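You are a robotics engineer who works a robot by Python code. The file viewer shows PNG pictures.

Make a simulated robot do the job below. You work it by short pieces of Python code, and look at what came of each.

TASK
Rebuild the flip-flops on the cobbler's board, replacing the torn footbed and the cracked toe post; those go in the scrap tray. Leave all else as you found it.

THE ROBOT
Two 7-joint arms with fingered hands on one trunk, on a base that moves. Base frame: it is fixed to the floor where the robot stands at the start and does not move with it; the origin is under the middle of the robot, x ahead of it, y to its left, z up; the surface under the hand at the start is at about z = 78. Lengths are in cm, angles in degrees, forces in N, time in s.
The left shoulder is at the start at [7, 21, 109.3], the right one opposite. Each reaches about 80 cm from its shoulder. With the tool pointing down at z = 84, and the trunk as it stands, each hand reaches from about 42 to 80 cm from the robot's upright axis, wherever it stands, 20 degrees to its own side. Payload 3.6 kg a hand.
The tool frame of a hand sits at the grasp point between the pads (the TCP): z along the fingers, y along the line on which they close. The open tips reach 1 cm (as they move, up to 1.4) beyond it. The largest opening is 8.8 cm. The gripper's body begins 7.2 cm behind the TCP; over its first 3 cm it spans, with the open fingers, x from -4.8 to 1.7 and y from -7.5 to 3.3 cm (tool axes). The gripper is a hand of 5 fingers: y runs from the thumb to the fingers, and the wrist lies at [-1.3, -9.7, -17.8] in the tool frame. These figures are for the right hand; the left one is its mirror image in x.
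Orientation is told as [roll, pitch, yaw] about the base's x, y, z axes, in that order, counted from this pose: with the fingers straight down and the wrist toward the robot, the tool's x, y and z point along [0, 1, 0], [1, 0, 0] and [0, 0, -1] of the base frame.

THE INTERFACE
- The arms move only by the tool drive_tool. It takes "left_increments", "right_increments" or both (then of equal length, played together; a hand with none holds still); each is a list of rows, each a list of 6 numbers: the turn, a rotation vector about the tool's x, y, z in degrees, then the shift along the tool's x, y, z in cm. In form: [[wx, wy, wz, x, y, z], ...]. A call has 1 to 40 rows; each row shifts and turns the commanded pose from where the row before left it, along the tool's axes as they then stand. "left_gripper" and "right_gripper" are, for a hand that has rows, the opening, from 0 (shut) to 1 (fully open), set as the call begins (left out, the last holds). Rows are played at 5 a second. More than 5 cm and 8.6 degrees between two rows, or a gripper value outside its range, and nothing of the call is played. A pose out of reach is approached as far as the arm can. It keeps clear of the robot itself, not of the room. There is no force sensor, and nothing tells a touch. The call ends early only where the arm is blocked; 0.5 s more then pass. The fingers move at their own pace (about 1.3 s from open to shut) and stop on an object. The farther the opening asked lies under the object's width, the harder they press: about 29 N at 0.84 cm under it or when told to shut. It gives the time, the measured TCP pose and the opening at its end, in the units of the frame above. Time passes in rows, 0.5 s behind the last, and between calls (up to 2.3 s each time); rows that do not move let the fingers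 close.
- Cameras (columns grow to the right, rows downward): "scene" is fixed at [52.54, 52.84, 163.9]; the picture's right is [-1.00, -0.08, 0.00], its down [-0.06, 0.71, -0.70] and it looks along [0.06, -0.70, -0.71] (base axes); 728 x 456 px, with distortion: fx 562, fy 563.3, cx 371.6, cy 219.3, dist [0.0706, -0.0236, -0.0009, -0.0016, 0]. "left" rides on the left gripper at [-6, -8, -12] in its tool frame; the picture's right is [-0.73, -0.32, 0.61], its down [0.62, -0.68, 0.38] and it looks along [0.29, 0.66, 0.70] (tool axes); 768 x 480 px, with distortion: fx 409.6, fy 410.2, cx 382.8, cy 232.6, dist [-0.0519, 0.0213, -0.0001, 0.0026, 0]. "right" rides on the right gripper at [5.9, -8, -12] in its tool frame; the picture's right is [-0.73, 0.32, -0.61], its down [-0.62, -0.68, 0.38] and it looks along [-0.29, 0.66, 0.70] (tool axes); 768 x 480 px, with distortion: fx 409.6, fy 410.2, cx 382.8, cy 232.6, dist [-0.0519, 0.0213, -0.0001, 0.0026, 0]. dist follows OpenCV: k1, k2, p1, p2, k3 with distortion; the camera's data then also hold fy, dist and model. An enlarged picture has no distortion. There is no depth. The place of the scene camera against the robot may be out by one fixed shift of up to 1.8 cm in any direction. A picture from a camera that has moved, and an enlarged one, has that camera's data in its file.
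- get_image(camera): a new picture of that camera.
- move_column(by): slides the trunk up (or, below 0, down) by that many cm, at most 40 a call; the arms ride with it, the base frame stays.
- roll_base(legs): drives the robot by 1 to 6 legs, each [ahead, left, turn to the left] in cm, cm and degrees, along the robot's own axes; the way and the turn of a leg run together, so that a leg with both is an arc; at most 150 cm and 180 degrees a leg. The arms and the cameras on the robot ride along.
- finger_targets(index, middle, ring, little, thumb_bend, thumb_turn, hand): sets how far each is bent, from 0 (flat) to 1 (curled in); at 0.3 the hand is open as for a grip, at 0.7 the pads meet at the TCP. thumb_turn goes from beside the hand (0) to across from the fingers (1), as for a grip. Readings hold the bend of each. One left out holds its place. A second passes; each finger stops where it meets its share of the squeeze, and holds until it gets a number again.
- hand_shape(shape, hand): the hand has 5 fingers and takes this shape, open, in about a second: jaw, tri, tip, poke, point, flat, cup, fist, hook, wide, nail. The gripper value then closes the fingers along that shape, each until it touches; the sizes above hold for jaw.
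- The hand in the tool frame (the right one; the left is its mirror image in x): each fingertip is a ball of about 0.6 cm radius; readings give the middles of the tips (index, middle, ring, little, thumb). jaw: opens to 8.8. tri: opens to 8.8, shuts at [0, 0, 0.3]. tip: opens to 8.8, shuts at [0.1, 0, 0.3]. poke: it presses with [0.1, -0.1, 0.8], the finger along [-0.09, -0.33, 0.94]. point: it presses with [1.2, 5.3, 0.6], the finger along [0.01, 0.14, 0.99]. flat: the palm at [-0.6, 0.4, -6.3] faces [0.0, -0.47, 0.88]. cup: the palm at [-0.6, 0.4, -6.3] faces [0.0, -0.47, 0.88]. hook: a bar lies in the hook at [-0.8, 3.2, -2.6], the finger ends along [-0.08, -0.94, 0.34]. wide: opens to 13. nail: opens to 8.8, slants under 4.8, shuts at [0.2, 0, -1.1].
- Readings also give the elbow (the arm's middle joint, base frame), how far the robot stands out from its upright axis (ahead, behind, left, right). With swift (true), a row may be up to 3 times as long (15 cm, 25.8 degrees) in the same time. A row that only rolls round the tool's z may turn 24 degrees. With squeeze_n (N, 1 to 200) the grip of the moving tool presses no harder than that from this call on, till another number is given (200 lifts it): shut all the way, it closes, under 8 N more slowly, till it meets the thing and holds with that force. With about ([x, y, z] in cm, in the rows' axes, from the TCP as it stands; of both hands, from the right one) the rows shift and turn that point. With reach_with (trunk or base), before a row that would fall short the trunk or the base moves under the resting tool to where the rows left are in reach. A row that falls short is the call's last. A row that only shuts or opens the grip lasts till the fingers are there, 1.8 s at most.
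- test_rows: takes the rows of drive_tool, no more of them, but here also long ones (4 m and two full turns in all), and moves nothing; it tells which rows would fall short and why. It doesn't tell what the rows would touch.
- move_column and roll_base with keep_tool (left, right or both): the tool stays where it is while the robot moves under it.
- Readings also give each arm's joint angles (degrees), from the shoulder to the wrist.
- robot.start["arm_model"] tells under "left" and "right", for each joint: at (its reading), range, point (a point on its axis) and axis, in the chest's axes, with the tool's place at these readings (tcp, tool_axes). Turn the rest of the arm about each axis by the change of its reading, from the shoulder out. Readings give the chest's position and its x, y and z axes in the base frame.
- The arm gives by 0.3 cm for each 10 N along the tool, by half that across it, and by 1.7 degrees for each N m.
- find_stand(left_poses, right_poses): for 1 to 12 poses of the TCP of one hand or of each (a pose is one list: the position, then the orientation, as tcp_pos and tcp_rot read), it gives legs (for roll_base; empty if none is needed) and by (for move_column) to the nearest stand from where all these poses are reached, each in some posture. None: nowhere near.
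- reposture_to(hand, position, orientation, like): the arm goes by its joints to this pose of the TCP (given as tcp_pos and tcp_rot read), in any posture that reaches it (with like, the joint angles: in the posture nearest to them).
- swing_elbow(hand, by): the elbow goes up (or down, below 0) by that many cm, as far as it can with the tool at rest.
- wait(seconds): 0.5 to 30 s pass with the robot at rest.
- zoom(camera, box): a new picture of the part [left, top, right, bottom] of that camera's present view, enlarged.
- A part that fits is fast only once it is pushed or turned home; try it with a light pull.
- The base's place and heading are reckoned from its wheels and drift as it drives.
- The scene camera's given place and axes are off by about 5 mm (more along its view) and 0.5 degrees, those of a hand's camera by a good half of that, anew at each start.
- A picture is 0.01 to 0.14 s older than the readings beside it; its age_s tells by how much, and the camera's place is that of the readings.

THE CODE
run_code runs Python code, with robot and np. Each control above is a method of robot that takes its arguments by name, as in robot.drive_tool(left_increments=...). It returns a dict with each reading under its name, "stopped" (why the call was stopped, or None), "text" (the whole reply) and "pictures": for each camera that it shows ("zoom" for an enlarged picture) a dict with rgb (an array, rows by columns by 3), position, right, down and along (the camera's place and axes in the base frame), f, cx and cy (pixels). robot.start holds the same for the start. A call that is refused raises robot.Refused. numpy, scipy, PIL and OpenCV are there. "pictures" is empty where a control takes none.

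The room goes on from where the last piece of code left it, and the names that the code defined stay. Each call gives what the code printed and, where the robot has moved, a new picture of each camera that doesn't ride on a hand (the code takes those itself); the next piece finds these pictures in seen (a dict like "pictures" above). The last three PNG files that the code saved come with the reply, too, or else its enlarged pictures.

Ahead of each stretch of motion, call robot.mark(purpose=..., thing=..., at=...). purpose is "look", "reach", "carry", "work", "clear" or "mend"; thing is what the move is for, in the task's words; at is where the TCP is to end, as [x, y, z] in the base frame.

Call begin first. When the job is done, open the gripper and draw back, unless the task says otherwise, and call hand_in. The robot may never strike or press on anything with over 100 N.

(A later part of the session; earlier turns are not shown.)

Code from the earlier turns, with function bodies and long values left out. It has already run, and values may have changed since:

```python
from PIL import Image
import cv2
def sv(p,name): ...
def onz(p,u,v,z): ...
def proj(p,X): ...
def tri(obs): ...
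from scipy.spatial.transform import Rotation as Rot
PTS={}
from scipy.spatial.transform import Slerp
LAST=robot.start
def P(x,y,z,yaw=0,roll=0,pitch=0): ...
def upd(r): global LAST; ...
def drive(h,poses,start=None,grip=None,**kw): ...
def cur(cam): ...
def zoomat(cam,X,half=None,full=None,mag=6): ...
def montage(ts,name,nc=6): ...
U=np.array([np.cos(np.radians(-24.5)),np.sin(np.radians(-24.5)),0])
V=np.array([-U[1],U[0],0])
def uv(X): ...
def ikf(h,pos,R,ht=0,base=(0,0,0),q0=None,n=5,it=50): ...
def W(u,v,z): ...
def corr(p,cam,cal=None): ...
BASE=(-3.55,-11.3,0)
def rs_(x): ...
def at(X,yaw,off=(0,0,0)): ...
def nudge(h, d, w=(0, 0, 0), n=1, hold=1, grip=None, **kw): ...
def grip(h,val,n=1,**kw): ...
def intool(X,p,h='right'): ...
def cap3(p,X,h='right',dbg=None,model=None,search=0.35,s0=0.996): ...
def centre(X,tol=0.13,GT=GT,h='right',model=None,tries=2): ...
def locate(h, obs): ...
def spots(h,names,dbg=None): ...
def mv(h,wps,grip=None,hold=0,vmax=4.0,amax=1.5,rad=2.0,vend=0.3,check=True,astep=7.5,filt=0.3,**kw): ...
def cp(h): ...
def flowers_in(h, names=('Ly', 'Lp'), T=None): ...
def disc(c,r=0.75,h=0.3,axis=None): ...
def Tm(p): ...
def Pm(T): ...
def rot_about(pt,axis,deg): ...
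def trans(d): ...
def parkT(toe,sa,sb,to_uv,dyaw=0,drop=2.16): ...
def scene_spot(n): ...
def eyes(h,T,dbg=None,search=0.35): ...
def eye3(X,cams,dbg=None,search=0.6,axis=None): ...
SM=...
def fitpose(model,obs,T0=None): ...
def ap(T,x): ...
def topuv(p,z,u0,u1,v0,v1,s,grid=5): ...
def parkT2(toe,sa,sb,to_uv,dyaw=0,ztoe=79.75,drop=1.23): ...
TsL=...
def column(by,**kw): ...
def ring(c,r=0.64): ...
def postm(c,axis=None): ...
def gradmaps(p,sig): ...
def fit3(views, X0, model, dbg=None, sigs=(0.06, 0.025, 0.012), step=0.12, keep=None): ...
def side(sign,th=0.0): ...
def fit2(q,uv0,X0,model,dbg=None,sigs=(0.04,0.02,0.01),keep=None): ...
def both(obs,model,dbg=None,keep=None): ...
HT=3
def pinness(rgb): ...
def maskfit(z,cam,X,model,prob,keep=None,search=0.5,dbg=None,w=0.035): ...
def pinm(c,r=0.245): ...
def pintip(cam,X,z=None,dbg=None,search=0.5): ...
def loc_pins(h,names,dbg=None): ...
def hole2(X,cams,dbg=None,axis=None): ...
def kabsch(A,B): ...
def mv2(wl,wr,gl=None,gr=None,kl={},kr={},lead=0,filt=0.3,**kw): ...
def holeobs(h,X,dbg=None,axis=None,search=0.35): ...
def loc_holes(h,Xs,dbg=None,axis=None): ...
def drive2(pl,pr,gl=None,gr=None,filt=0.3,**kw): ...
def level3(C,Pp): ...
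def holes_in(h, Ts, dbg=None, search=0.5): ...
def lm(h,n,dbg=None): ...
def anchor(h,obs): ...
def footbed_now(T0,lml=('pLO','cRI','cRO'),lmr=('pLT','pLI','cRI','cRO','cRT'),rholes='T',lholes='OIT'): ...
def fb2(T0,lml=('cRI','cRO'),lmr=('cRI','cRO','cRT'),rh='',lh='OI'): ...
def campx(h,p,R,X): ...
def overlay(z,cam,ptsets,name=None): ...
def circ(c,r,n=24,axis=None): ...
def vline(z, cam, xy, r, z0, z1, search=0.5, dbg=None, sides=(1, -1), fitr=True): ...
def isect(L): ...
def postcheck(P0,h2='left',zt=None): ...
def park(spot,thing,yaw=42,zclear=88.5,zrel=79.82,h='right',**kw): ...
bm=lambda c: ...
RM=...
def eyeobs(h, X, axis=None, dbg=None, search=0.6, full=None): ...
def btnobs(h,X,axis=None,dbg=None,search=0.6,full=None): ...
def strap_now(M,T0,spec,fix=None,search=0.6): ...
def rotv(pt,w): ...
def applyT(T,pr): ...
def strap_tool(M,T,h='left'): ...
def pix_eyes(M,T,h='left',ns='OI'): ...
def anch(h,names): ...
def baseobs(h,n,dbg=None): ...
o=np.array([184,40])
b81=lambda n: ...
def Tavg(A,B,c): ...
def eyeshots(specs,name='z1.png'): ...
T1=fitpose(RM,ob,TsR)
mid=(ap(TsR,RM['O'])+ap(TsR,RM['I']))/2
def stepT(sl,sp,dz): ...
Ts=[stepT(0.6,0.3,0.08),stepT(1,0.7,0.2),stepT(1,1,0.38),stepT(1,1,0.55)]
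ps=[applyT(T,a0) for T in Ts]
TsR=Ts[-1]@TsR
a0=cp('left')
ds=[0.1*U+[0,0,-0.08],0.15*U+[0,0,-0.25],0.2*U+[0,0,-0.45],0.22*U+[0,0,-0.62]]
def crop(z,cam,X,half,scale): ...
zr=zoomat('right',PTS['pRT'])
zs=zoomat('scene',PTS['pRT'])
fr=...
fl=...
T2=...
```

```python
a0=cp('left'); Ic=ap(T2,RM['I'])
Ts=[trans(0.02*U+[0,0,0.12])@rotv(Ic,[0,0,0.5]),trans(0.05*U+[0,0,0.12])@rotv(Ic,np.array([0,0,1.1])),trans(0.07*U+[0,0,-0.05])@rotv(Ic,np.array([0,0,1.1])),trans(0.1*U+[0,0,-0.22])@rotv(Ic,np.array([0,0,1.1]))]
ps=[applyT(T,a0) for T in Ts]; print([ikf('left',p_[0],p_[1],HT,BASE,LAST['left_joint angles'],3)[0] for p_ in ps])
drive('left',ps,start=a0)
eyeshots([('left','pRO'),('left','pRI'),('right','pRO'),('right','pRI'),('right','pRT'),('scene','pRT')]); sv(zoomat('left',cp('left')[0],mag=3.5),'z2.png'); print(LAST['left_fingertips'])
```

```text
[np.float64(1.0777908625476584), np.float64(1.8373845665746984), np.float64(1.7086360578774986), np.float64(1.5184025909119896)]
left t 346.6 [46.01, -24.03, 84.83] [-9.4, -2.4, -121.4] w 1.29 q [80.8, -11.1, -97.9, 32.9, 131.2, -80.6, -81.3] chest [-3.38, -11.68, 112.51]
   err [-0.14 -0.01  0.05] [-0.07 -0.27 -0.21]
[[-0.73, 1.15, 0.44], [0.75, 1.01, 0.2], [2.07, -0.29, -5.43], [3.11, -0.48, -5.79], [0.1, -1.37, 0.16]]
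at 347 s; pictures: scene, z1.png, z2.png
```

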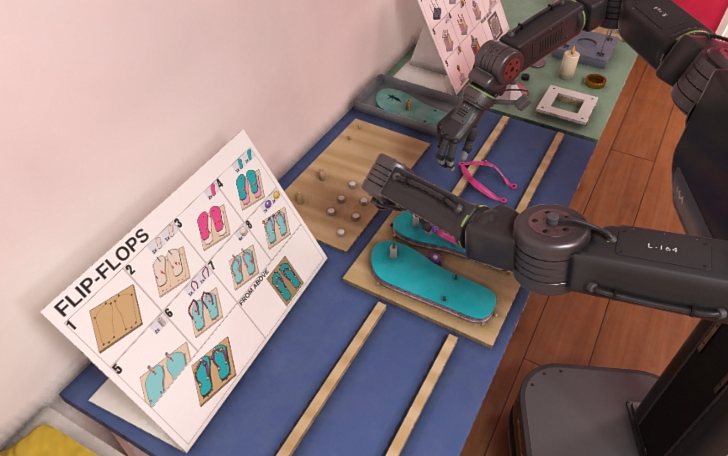

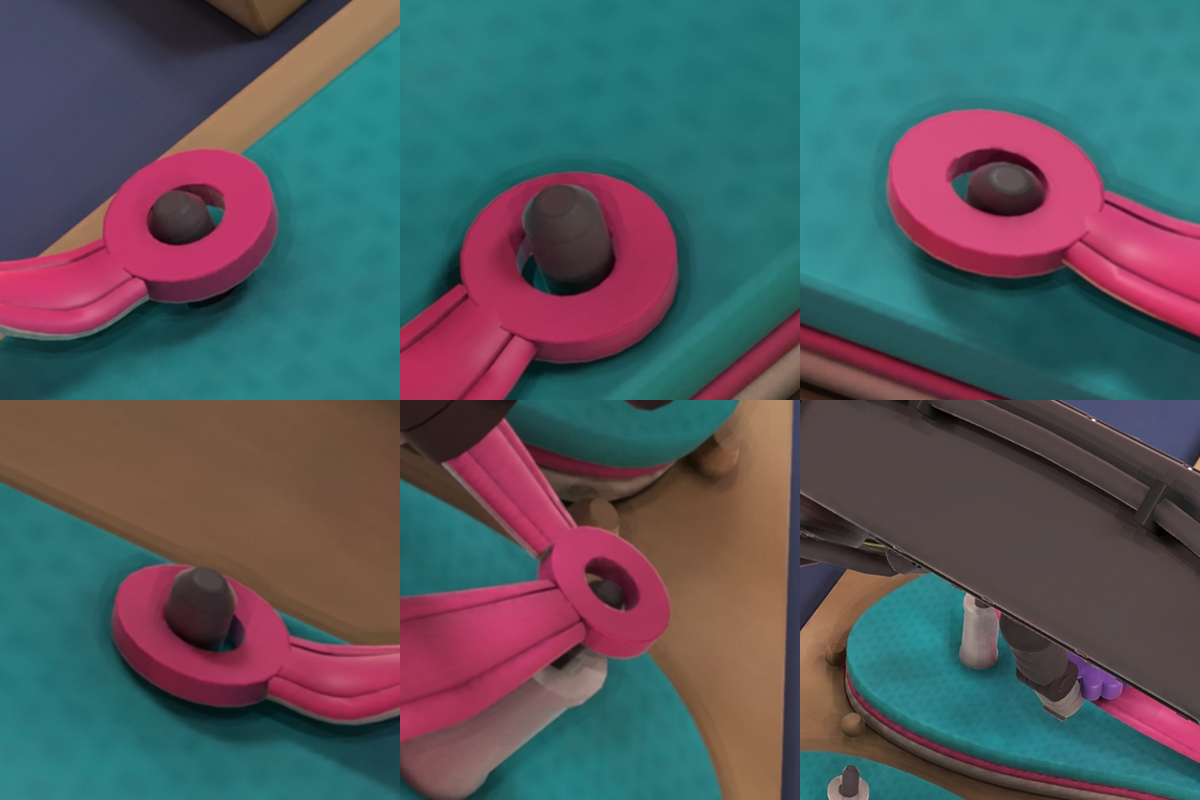

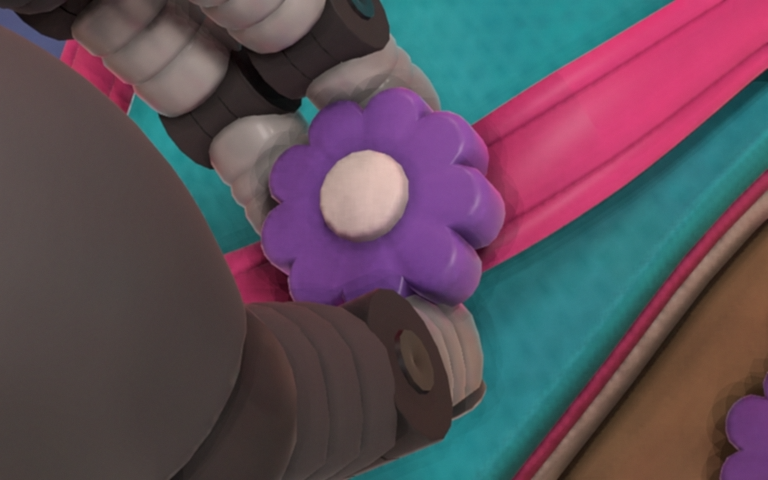

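```python
robot.mark(purpose='clear',thing='strap',at=list(cp('left')[0]+[0,0,3]))
grip('left',0.55,n=1)
eyeshots([('left','pRO'),('left','pRI'),('right','pRO'),('right','pRI'),('right','pRT'),('scene','pRT')]); sv(zoomat('left',cp('left')[0],mag=3.5),'z2.png')
```

```text
left t 348.5 [46.02, -24.17, 84.81] [-9.4, -2.4, -121.4] w 4.85 q [80.8, -11.2, -98.0, 32.9, 131.2, -80.5, -81.3] chest [-3.44, -11.69, 112.57]
   err [-0.13 -0.15  0.03] [-0.07 -0.27 -0.21]
   tips [[-0.69, 2.96, 0.39], [0.69, 3.01, 0.28], [2.08, -0.59, -4.65], [3.12, -0.7, -5.15], [0.01, -3.1, 0.3]]
at 349 s; pictures: scene, z1.png, z2.png
```

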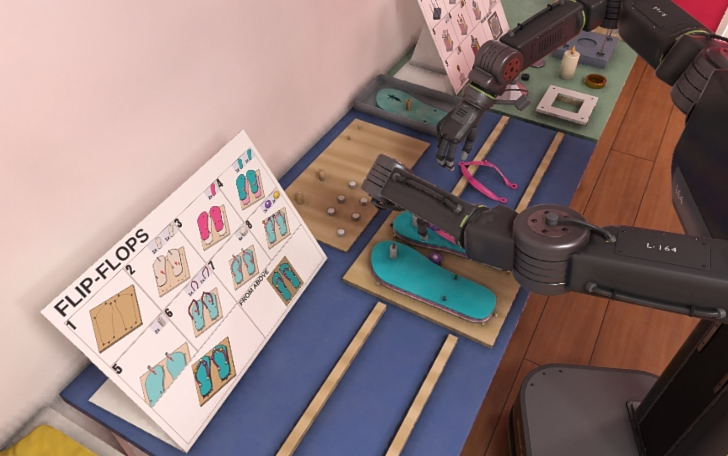

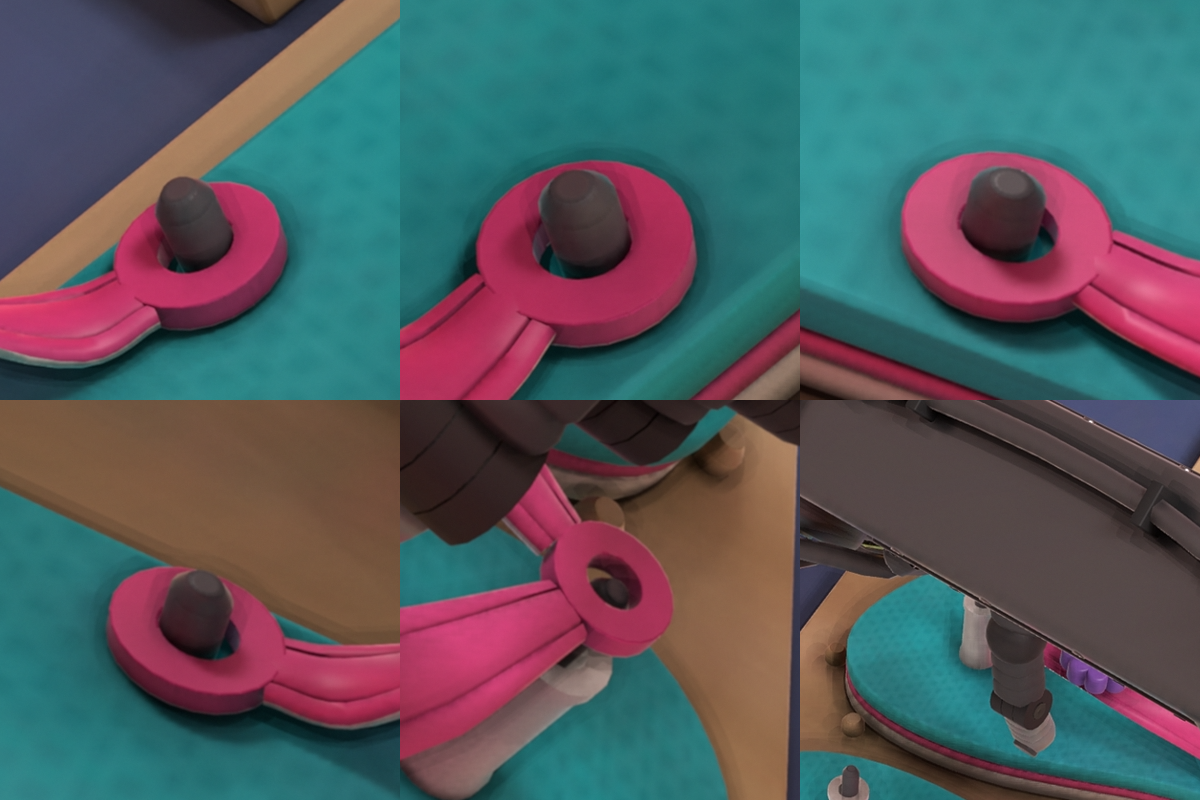

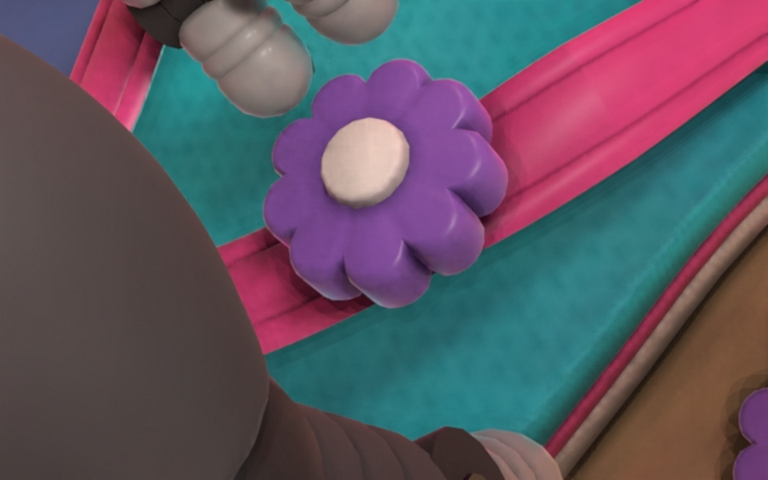

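```python
full=cur('left'); zl=zoomat('left',W(49.4,1.3,80.3),mag=2.2); sv(zl,'z2.png')
Xp=W(49.4,1.3,80.48); d=[]; ob=[]
for h in ('left','right'):
    z,u_,v_=btnobs(h,Xp,None,d,0.7); ob.append((corr(z,h),u_,v_)); print(h,uv(onz(*ob[-1],80.48)))
print(uv(tri(ob)[0]),tri(ob)[1]); montage(d,'z3.png',2)
ta=topuv(corr(full,'left'),81.0,43,58,-6,8,40,grid=1); tb=topuv(corr(cur('right'),'right'),81.0,43,58,-6,8,40,grid=1)
Image.fromarray(np.hstack([ta,tb])).save('z1.png')
```

```text
left [50.03  1.12 80.48]
right [49.51  0.34 80.48]
[49.85  0.98 79.88] [0.23, 0.23]
at 349 s; pictures: z2.png, z3.png, z1.png
```

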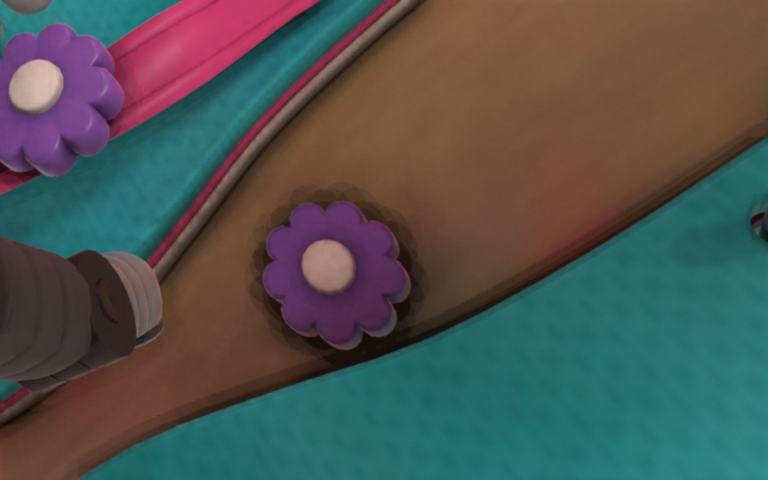

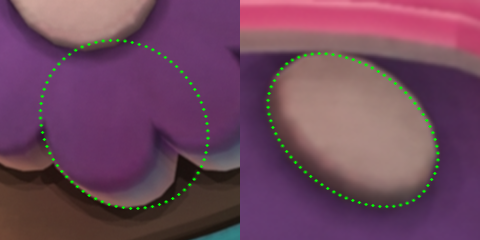

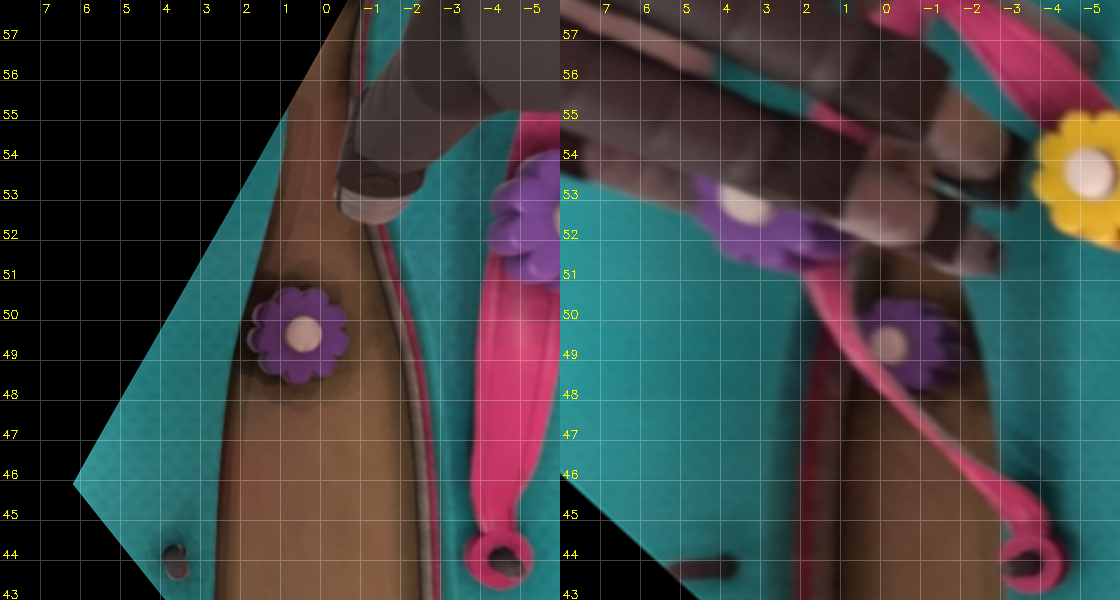

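```python
Xp=W(49.55,0.42,80.48); pl,Rl=cp('left'); Rg=P(0,0,0,-26)[1]; sl=Slerp([0,1],Rot.from_matrix([Rl,Rg]))
robot.mark(purpose='mend',thing='purple flower',at=list(Xp-[0,0,0.1]))
mv('left',[(pl+[0,0,3.0],sl(0.03).as_matrix()),(np.r_[(pl[:2]+Xp[:2])/2,89.0],sl(0.5).as_matrix()),(np.r_[Xp[:2],87.5],Rg)],rad=1.0,amax=1.0,astep=8.0)
r=upd(robot.hand_shape(shape='tip',hand='left')); print(r['left_fingertips'],r['left_grip_width'],r['left_bend'])
sv(cur('left'),'z1.png'); sv(cur('right'),'z2.png'); sv(zoomat('scene',PTS['pRT'],mag=6),'z3.png')
```

```text
left t 353.1 [45.2, -20.2, 87.45] [0.1, -0.4, -26.3] w 4.85 q [102.2, 9.1, -115.7, 103.0, 55.0, -53.9, 85.6] chest [-3.39, -11.73, 112.39]
   err [-0.06 -0.03 -0.05] [-0.09 -0.4  -0.3 ]
   cam err [-0.07  0.01 -0.08]
[[-0.04, 4.87, 0.18], [0.67, -0.37, -3.81], [2.08, -0.59, -4.65], [3.12, -0.7, -5.15], [0.03, -4.98, 0.13]] 8.22 [0.31, 0.92, 0.95, 0.97, 0.34, 0.97]
at 354 s; pictures: scene, z1.png, z2.png, z3.png
```

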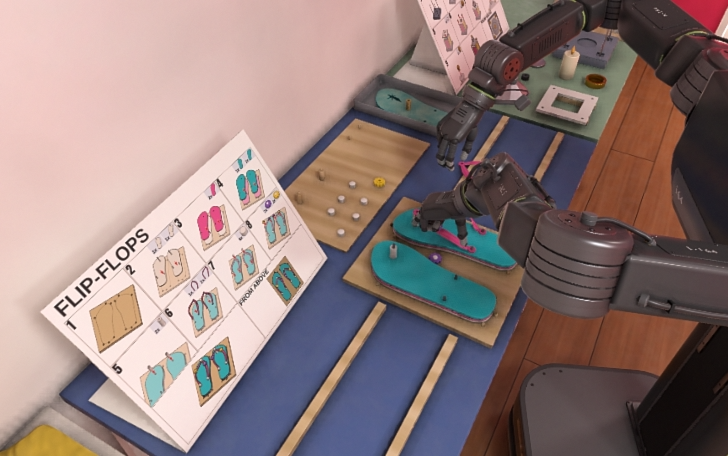

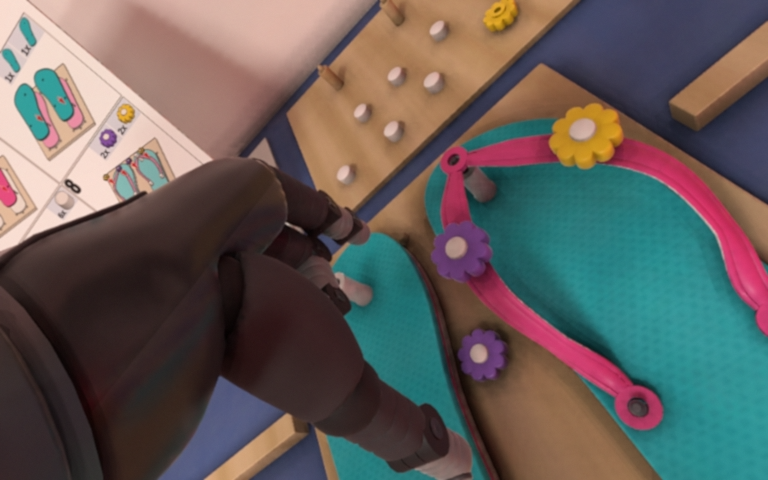

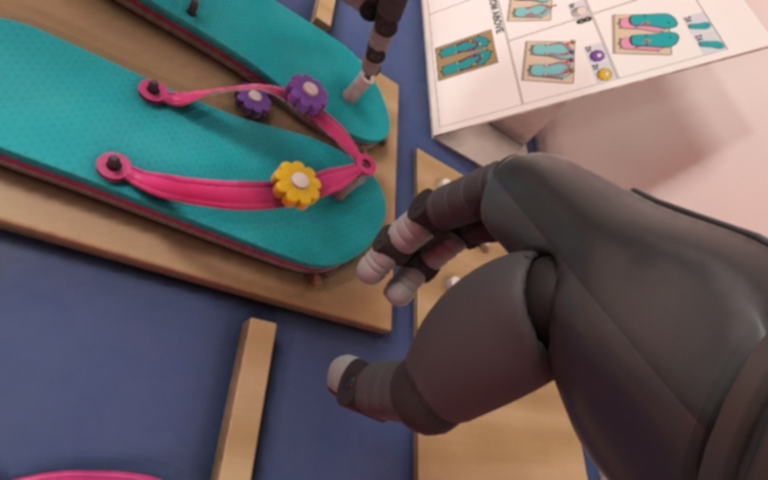

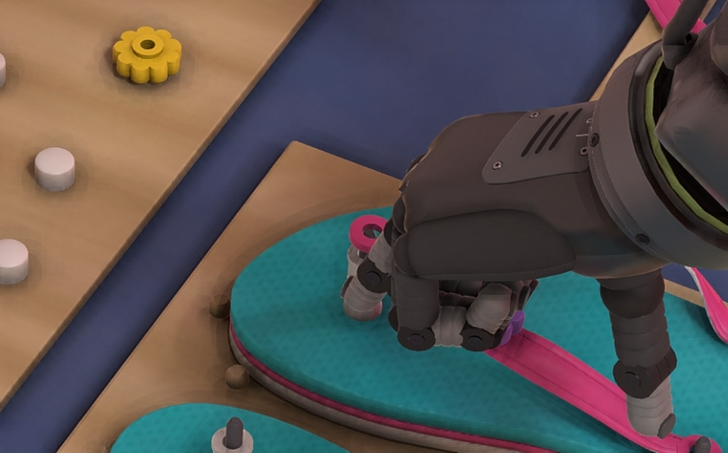

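```python
zt=zoomat('left',PTS['pRT'],mag=6); sv(zt,'z3.png')
pl,Rl=cp('left'); mv('left',[(np.r_[Xp[:2],82.3],Rl)],grip=0.42,amax=0.7,vmax=1.3,vend=0.2)
d=[]; z,u_,v_=btnobs('left',Xp,None,d,0.5); X=onz(corr(z,'left'),u_,v_,80.48); print(uv(X),intool(X,z,'left'),LAST['left_fingertips'])
sv(zoomat('left',Xp+[0,0,1],mag=2.6),'z1.png'); sv(zoomat('right',Xp+[0,0,1.5],mag=4),'z2.png')
```

```text
left t 355.6 [45.14, -20.39, 82.42] [0.1, -0.3, -26.3] w 3.74 q [92.5, 8.4, -115.7, 99.2, 46.1, -54.7, 86.4] chest [-3.31, -11.71, 112.67]
   err [-0.12 -0.22  0.12] [-0.02 -0.19 -0.21]
   cam err [-0.11 -0.18  0.07]
[49.46  0.38 80.48] [ 0.16 -0.08  1.89] [[-0.01, 2.45, 0.34], [0.67, -0.25, -3.96], [2.08, -0.59, -4.65], [3.0, -0.69, -5.19], [-0.02, -2.65, 0.19]]
at 356 s; pictures: scene, z3.png, z1.png, z2.png
```

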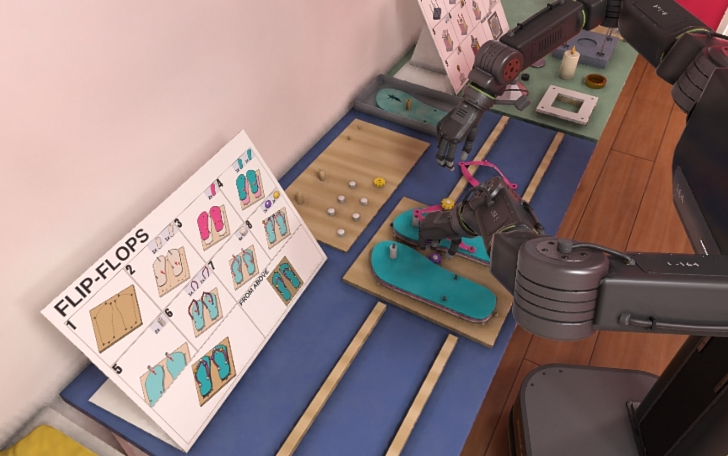

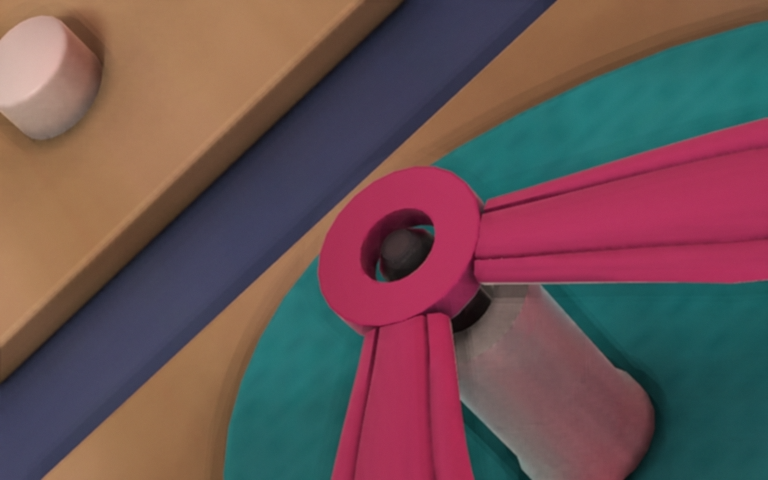

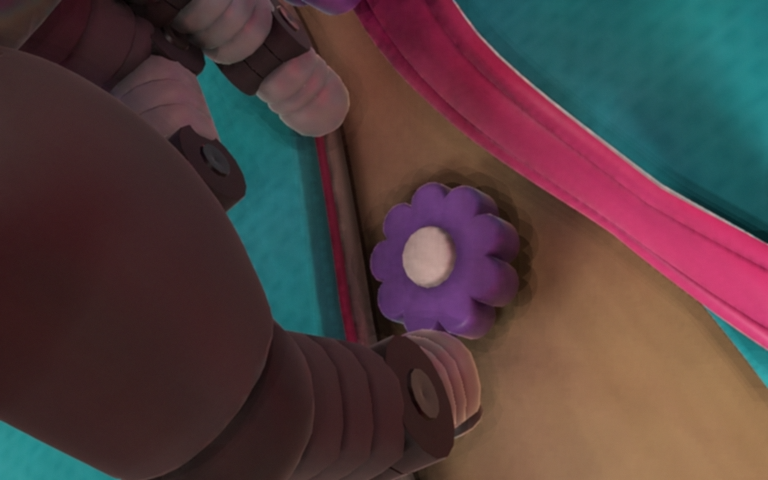

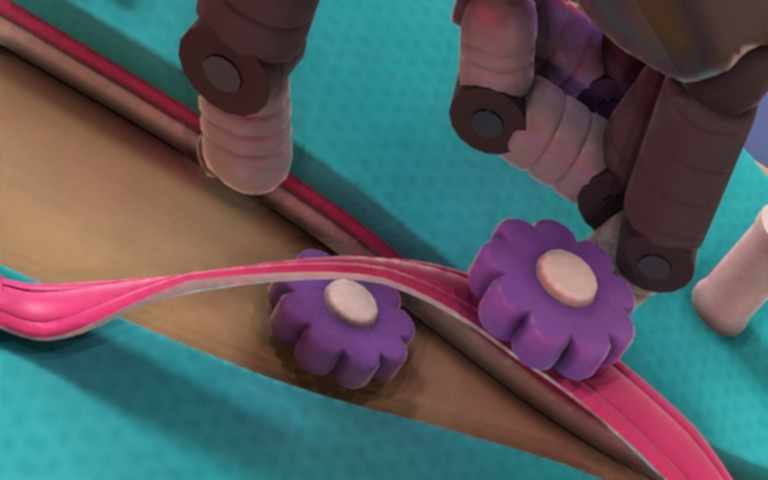

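```python
pl,Rl=cp('left'); nudge('left',Rl@np.array([0,-0.03,1.98]),-3*U,n=4,hold=0)
z,u_,v_=btnobs('left',Xp,None,None,0.5); X=onz(corr(z,'left'),u_,v_,80.48); T=intool(X,z,'left'); print(uv(X),T)
sv(zoomat('left',Xp,mag=3.2),'z3.png')
if abs(T[0]-0.17)<0.15 and abs(T[2]+0.12)<0.22: grip('left',0,n=5,squeeze_n=5)
sv(zoomat('left',Xp,mag=3.2),'z1.png'); sv(zoomat('right',Xp+[0,0,1.5],mag=4),'z2.png')
```

```text
left t 356.8 [45.13, -20.29, 80.47] [-2.8, -0.2, -26.4] w 3.73 q [89.2, 9.9, -115.8, 98.4, 43.2, -51.7, 87.4] chest [-3.32, -11.72, 112.66]
   err [-0.08 -0.08  0.12] [ 0.14 -0.01 -0.27]
[49.46  0.32 80.48] [ 0.15  0.11 -0.1 ]
left t 358.8 [45.15, -20.3, 80.47] [-2.8, -0.3, -26.3] w 1.88 q [89.2, 9.9, -115.7, 98.3, 43.3, -51.7, 87.3] chest [-3.33, -11.74, 112.66]
   err [-0.06 -0.09  0.12] [ 0.1  -0.1  -0.17]
   tips [[0.02, 1.46, 0.4], [0.73, -0.28, -4.76], [2.03, -0.59, -5.32], [3.05, -0.63, -5.72], [0.02, -1.66, 0.17]]
at 359 s; pictures: scene, z3.png, z1.png, z2.png
```

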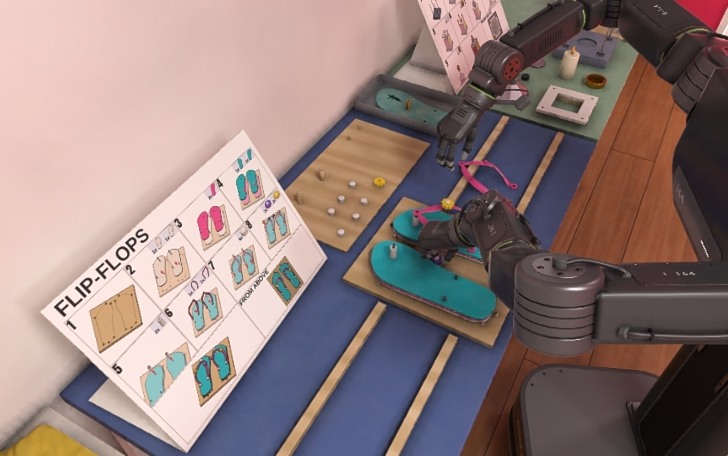

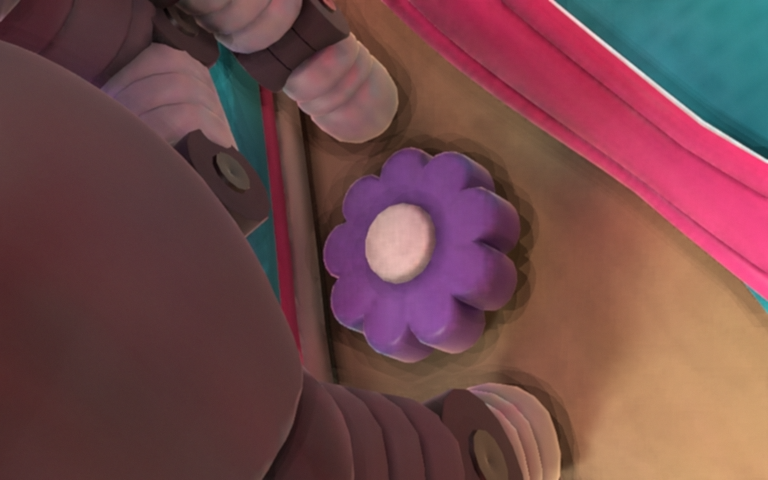

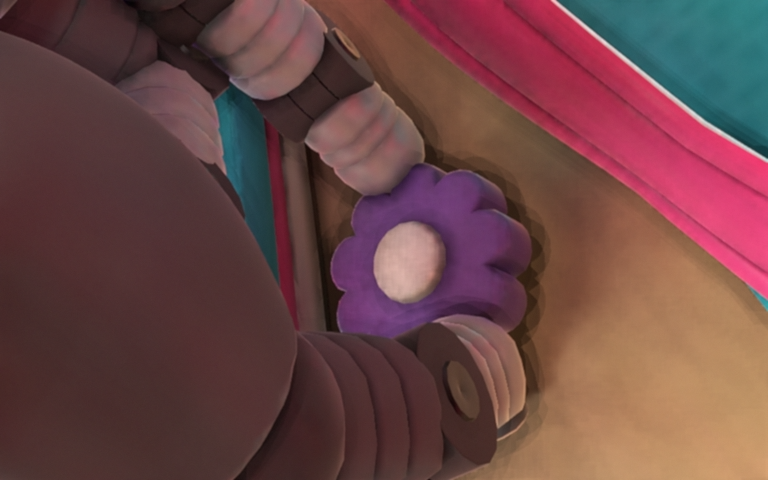

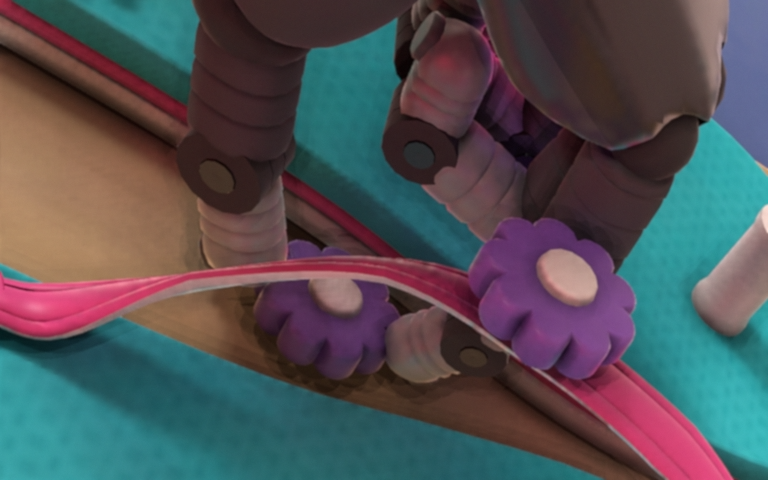

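```python
pl,Rl=cp('left'); gl_=(W(50,21,88.5),P(0,0,0,-92)[1])
robot.mark(purpose='carry',thing='purple flower',at=list(gl_[0]))
sl=Slerp([0,1],Rot.from_matrix([Rl,gl_[1]]))
mv('left',[(pl+[0,0,2.5],Rl),(pl+0.8*V+[0,0,6.5],Rl),(W(50,11,88.8),sl(0.55).as_matrix()),gl_],rad=1.5,amax=0.9,vmax=3.5)
print(LAST['left_fingertips'])
g=at(np.r_[PTS['pRT'][:2],84.91]-0.08*U,64,np.array([0.0,0.06,0.85]))
robot.mark(purpose='work',thing='strap',at=list(g[0]-[0,0,0.9]))
mv('right',[(g[0]+[-0.5,-1,3.0],g[1]),(g[0]+[0,0,0.5],g[1])],grip=0.04,rad=1.2,amax=1.0,vend=0.15,squeeze_n=200)
print(LAST['right_fingertips'])
sv(zoomat('right',PTS['pRT'],mag=5),'z1.png'); sv(zoomat('left',PTS['pRT'],mag=6),'z2.png'); sv(cur('left'),'z3.png')
```

```text
left t 362.4 [54.31, -1.68, 88.44] [-0.1, -0.2, -92.1] w 0.02 q [88.2, 31.3, -98.2, 68.5, 126.1, -62.1, -66.3] chest [-3.51, -11.63, 112.31]
   err [ 0.1  -0.05 -0.06] [-0.2   0.11 -0.1 ]
   cam err [ 0.05 -0.16 -0.01]
[[-0.07, 0.32, 0.25], [0.69, -0.38, -4.81], [2.08, -0.38, -5.41], [3.12, -0.58, -5.91], [0.0, -0.5, 0.34]]
right t 364.4 [49.4, -27.99, 86.33] [-0.1, -0.1, 63.8] w 0.44 q [95.2, 52.2, -111.3, 98.6, 108.0, -38.0, -28.7] chest [-3.33, -11.46, 112.34]
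   err [ 0.05 -0.14  0.07] [ 0.05 -0.13 -0.2 ]
   cam err [ 0.03 -0.03  0.04]
[[0.69, 0.72, 0.26], [-0.7, 0.76, 0.31], [-2.11, -0.64, -4.69], [-2.94, -0.69, -5.23], [-0.04, -0.92, 0.23]]
at 364 s; pictures: scene, z1.png, z2.png, z3.png
```

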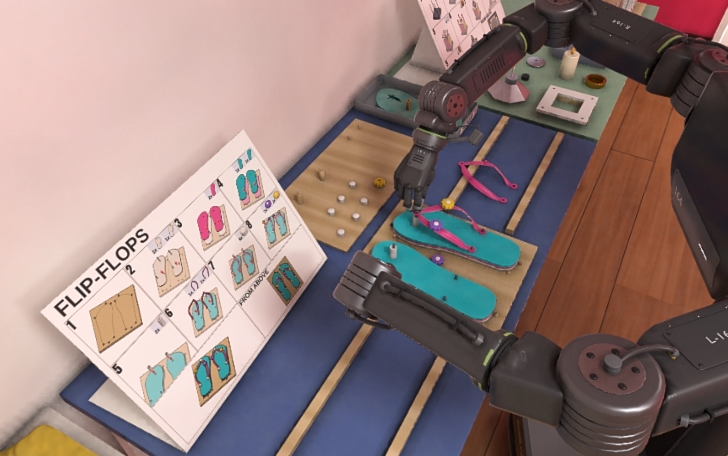

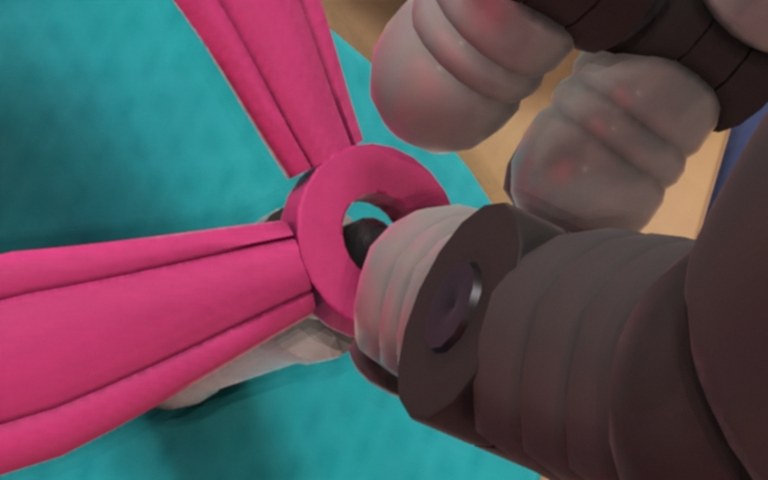

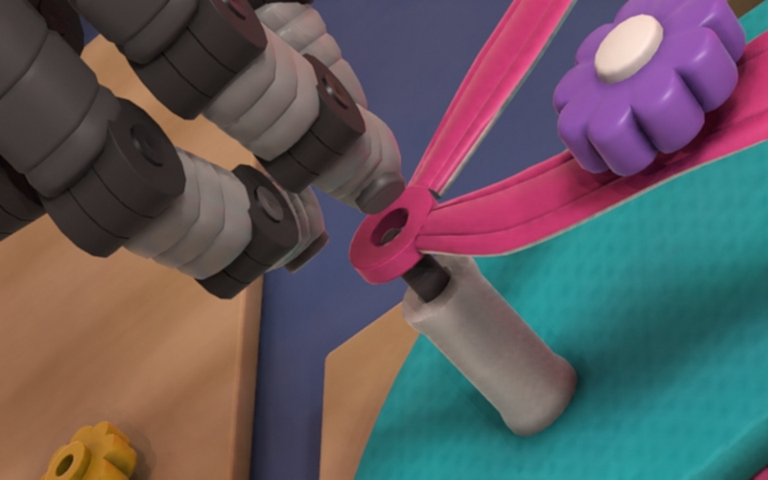

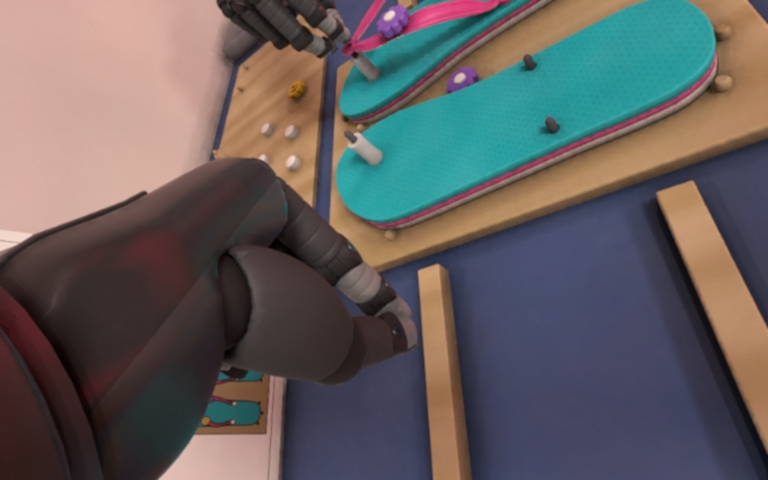

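```python
z=zoomat('right',PTS['pRT'],mag=5); X=onz(corr(z,'right'),375,237,84.93); print(intool(X,z,'right'))
p,R=cp('right'); T=intool(X,z,'right'); dxy=R@np.array([T[0]-0.0,T[1]-0.05,0])+0.05*U
drive('right',[(p+dxy*min(1,2*s)+np.array([0,0,-1.2*s]),R) for s in (0.25,0.45,0.6,0.75,0.9,1.0)],start=(p,R)); print(LAST['right_fingertips'])
sv(zoomat('right',PTS['pRT'],mag=4),'z1.png'); sv(zoomat('left',PTS['pRT'],mag=6),'z2.png'); sv(zoomat('scene',PTS['Rp'],mag=6),'z3.png')
```

```text
[ 0.18 -0.11  1.37]
right t 365.9 [49.29, -28.05, 85.17] [-0.1, -0.1, 63.8] w 0.46 q [95.0, 51.6, -113.3, 98.2, 108.4, -35.8, -29.3] chest [-3.32, -11.45, 112.37]
   err [ 0.11 -0.09  0.09] [ 0.06 -0.09 -0.14]
[[0.69, 0.72, 0.26], [-0.7, 0.76, 0.31], [-2.11, -0.64, -4.69], [-2.94, -0.69, -5.23], [-0.04, -0.92, 0.23]]
at 366 s; pictures: scene, z1.png, z2.png, z3.png
```

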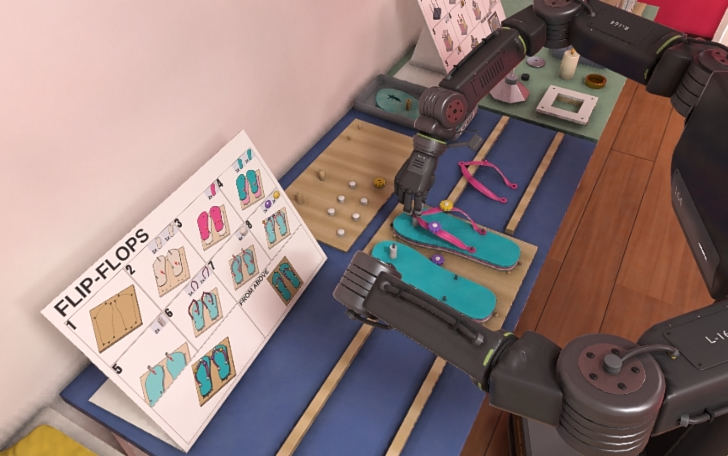

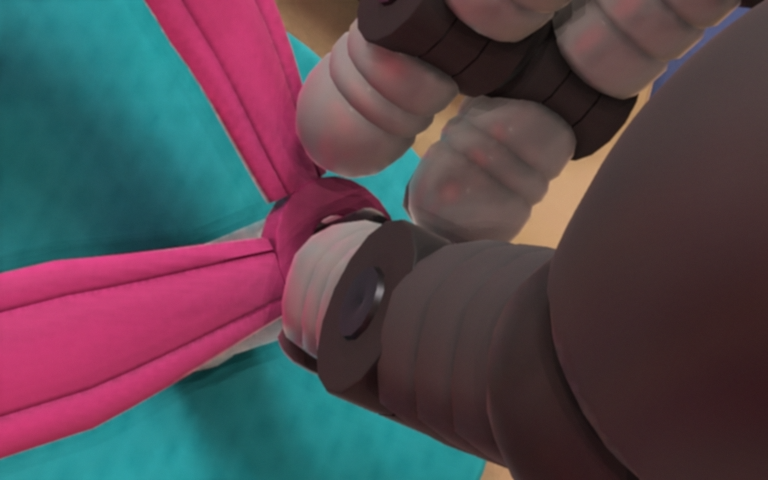

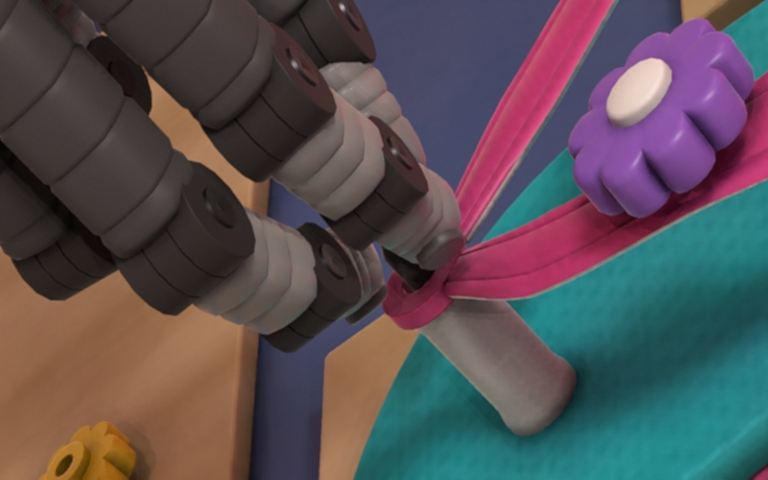

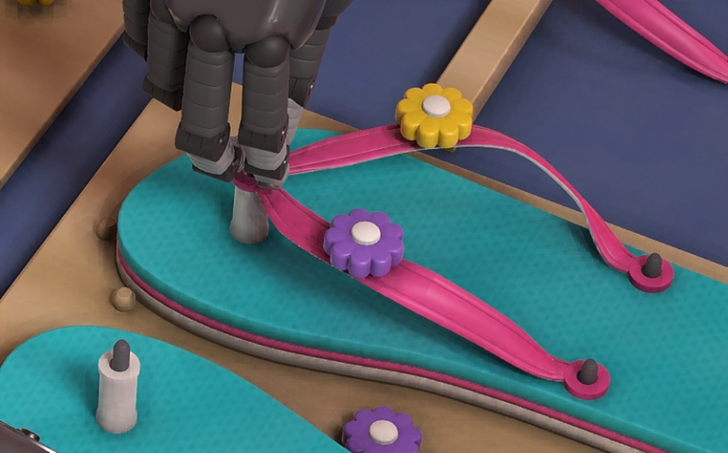

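```python
d=[]; ob=[]; Xp=W(49.2,0.4,80.48)
for h in ('left','scene'):
    z,u_,v_=btnobs(h,Xp,None,d,0.8); ob.append((corr(z,h),u_,v_)); print(h,uv(onz(*ob[-1],80.48)))
montage(d,'z3.png',2); Xp=onz(*ob[1],80.48)*0.5+onz(*ob[0],80.48)*0.5
for n in SM: print(n,uv(ap(TsL,SM[n])))
pr,Rr=cp('right'); gr_=(W(50,-27,88),P(0,0,0,66)[1])
Rg=Rot.from_rotvec(np.radians(-3*U-4*V)).as_matrix()@P(0,0,0,-26)[1]; print(Rg@np.array([0,1.46,0.4]),Rg@np.array([0,-1.66,0.17]))
```

```text
left [49.06  0.41 80.48]
scene [49.02  0.58 80.48]
T [ 56.51 -29.4   79.31]
O [ 44.07 -23.46  78.31]
I [ 43.61 -28.97  78.46]
Y [ 52.62 -24.62  80.87]
P [ 51.56 -31.14  81.12]
[ 1.33 -0.67 -0.29] [-1.48  0.71 -0.29]
at 366 s; pictures: z3.png
```

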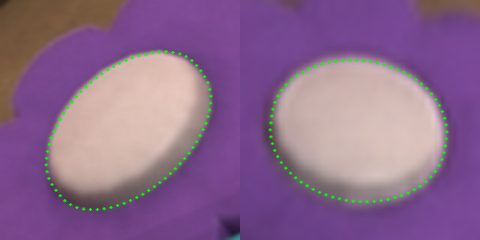

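```python
pl,Rl=cp('left'); sl=Slerp([0,1],Rot.from_matrix([Rl,Rg])); Xp=W(49.04,0.48,80.48)
robot.mark(purpose='mend',thing='purple flower',at=list(Xp-[0,0,0.26]))
mv2([(W(49.5,9,89),sl(0.7).as_matrix()),(Xp+0.4*V+[0,0,6.5],Rg),(Xp+[0,0,1.3],Rg)],[(pr+[0,0,3.5],Rr),(W(54,-14,89),Rr),gr_],gl=0.42,gr=0.33,kl=dict(amax=1.1,vend=0.2,rad=1.5),kr=dict(amax=1.0,rad=1.5))
z,u_,v_=btnobs('left',Xp,None,None,0.5); X=onz(corr(z,'left'),u_,v_,80.48); T=intool(X,z,'left'); print(uv(X),T,LAST['left_fingertips'])
sv(zoomat('left',Xp,mag=3.2),'z1.png'); sv(cur('right'),'z2.png'); sv(zoomat('scene',W(50,-27,80),mag=6),'z3.png')
```

```text
left t 369.5 [44.72, -19.83, 81.86] [-2.8, -4.0, -26.3] w 3.65 q [89.1, 12.6, -113.8, 103.3, 37.6, -55.0, 90.0] chest [-3.45, -11.73, 112.39]
   err [-0.1   0.07  0.08] [-0.2  -0.05  0.04] [ 0.12  0.02 -0.4 ]
right t 369.5 [34.1, -45.24, 88.12] [0.0, 0.1, 65.8] w 2.93 q [98.8, 94.6, -110.4, 117.6, 113.4, -54.7, -54.0] chest [-3.45, -11.73, 112.39]
   err [-0.2   0.06  0.12] [-0.09  0.09  0.11] [-0.09  0.04 -0.2 ]
[48.86  0.43 80.48] [ 0.14 -0.12  1.33] [[-0.02, 2.4, 0.3], [0.74, -0.25, -3.97], [2.1, -0.56, -4.56], [3.04, -0.72, -5.26], [-0.08, -2.47, 0.26]]
at 369 s; pictures: scene, z1.png, z2.png, z3.png
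```

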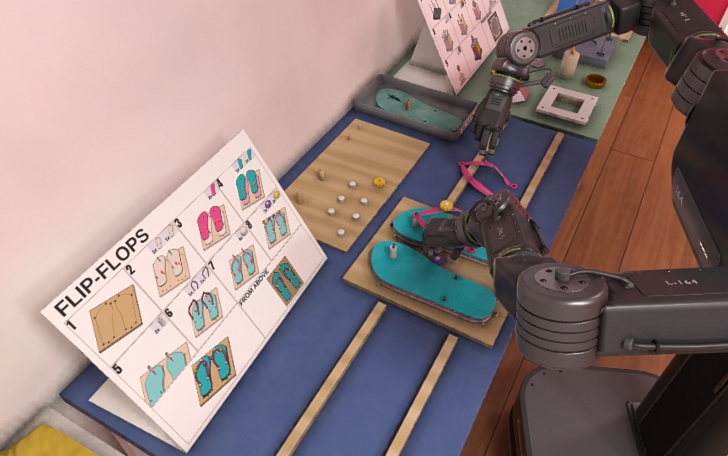

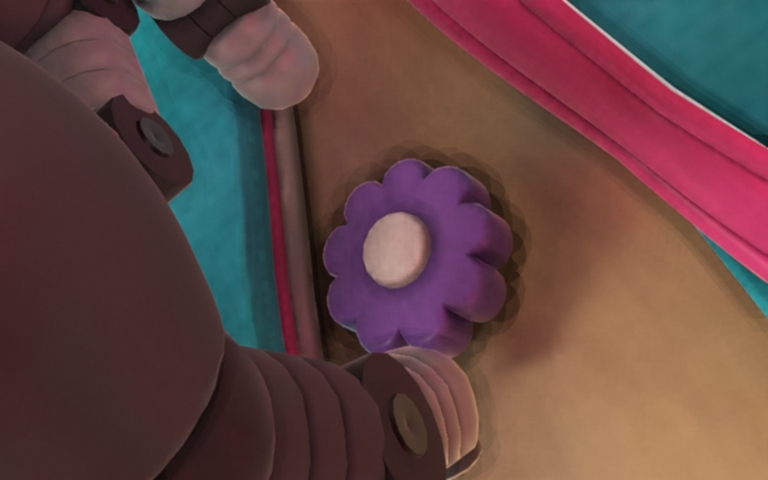

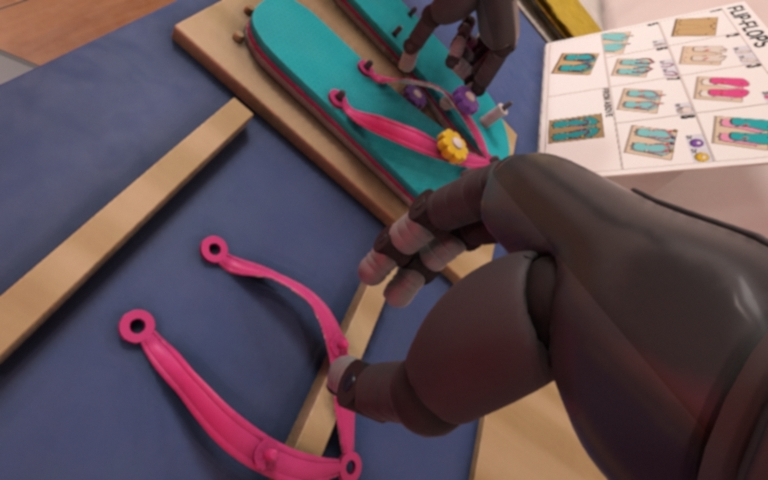

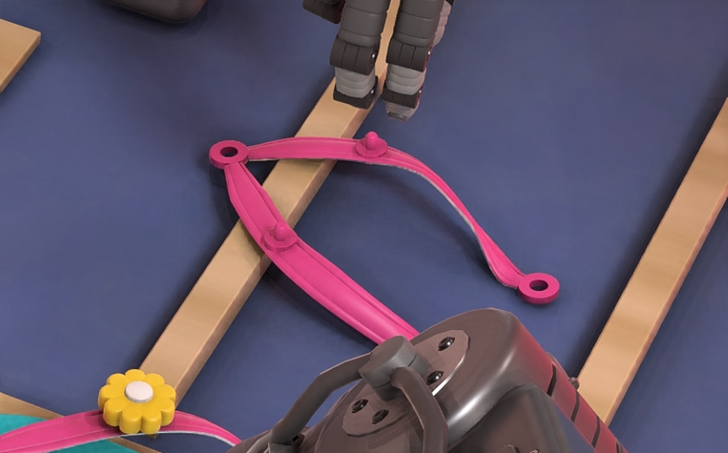

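```python
pl,Rl=cp('left'); nudge('left',Rl@np.array([-0.02,-0.02,1.58]),n=3,hold=0)
grip('left',0,n=5,squeeze_n=5)
sv(zoomat('left',Xp,mag=3.2),'z3.png')
nudge('left',-1.0*U-0.1*V+[0,0,0.4],n=2,hold=0); print(LAST['left_fingertips'])
sv(zoomat('left',cp('left')[0],mag=3.2),'z1.png')
```

```text
left t 370.4 [44.85, -20.17, 80.39] [-2.8, -4.0, -26.3] w 3.69 q [87.6, 11.5, -115.0, 101.3, 35.8, -53.8, 91.0] chest [-3.48, -11.73, 112.4]
   err [ 0.03 -0.14  0.17] [ 0.12  0.02 -0.4 ]
left t 372.2 [44.8, -20.17, 80.41] [-2.8, -3.9, -26.4] w 1.4 q [87.6, 11.5, -115.0, 101.3, 36.0, -53.8, 90.9] chest [-3.47, -11.6, 112.32]
   err [-0.02 -0.14  0.19] [ 0.17  0.11 -0.5 ]
   tips [[-0.13, 1.34, 0.39], [0.7, -0.26, -4.45], [2.09, -0.49, -5.09], [2.95, -0.73, -5.65], [0.06, -1.97, 0.36]]
left t 373.0 [43.81, -19.81, 80.65] [-2.7, -4.1, -26.2] w 1.39 q [87.6, 12.5, -114.8, 104.1, 34.8, -55.6, 92.1] chest [-3.44, -11.6, 112.32]
   err [-0.06 -0.11  0.03] [ 0.17 -0.11 -0.29]
[[-0.13, 1.34, 0.39], [0.75, -0.26, -4.77], [2.14, -0.5, -5.25], [3.17, -0.51, -5.8], [0.06, -1.97, 0.36]]
at 373 s; pictures: scene, z3.png, z1.png
```

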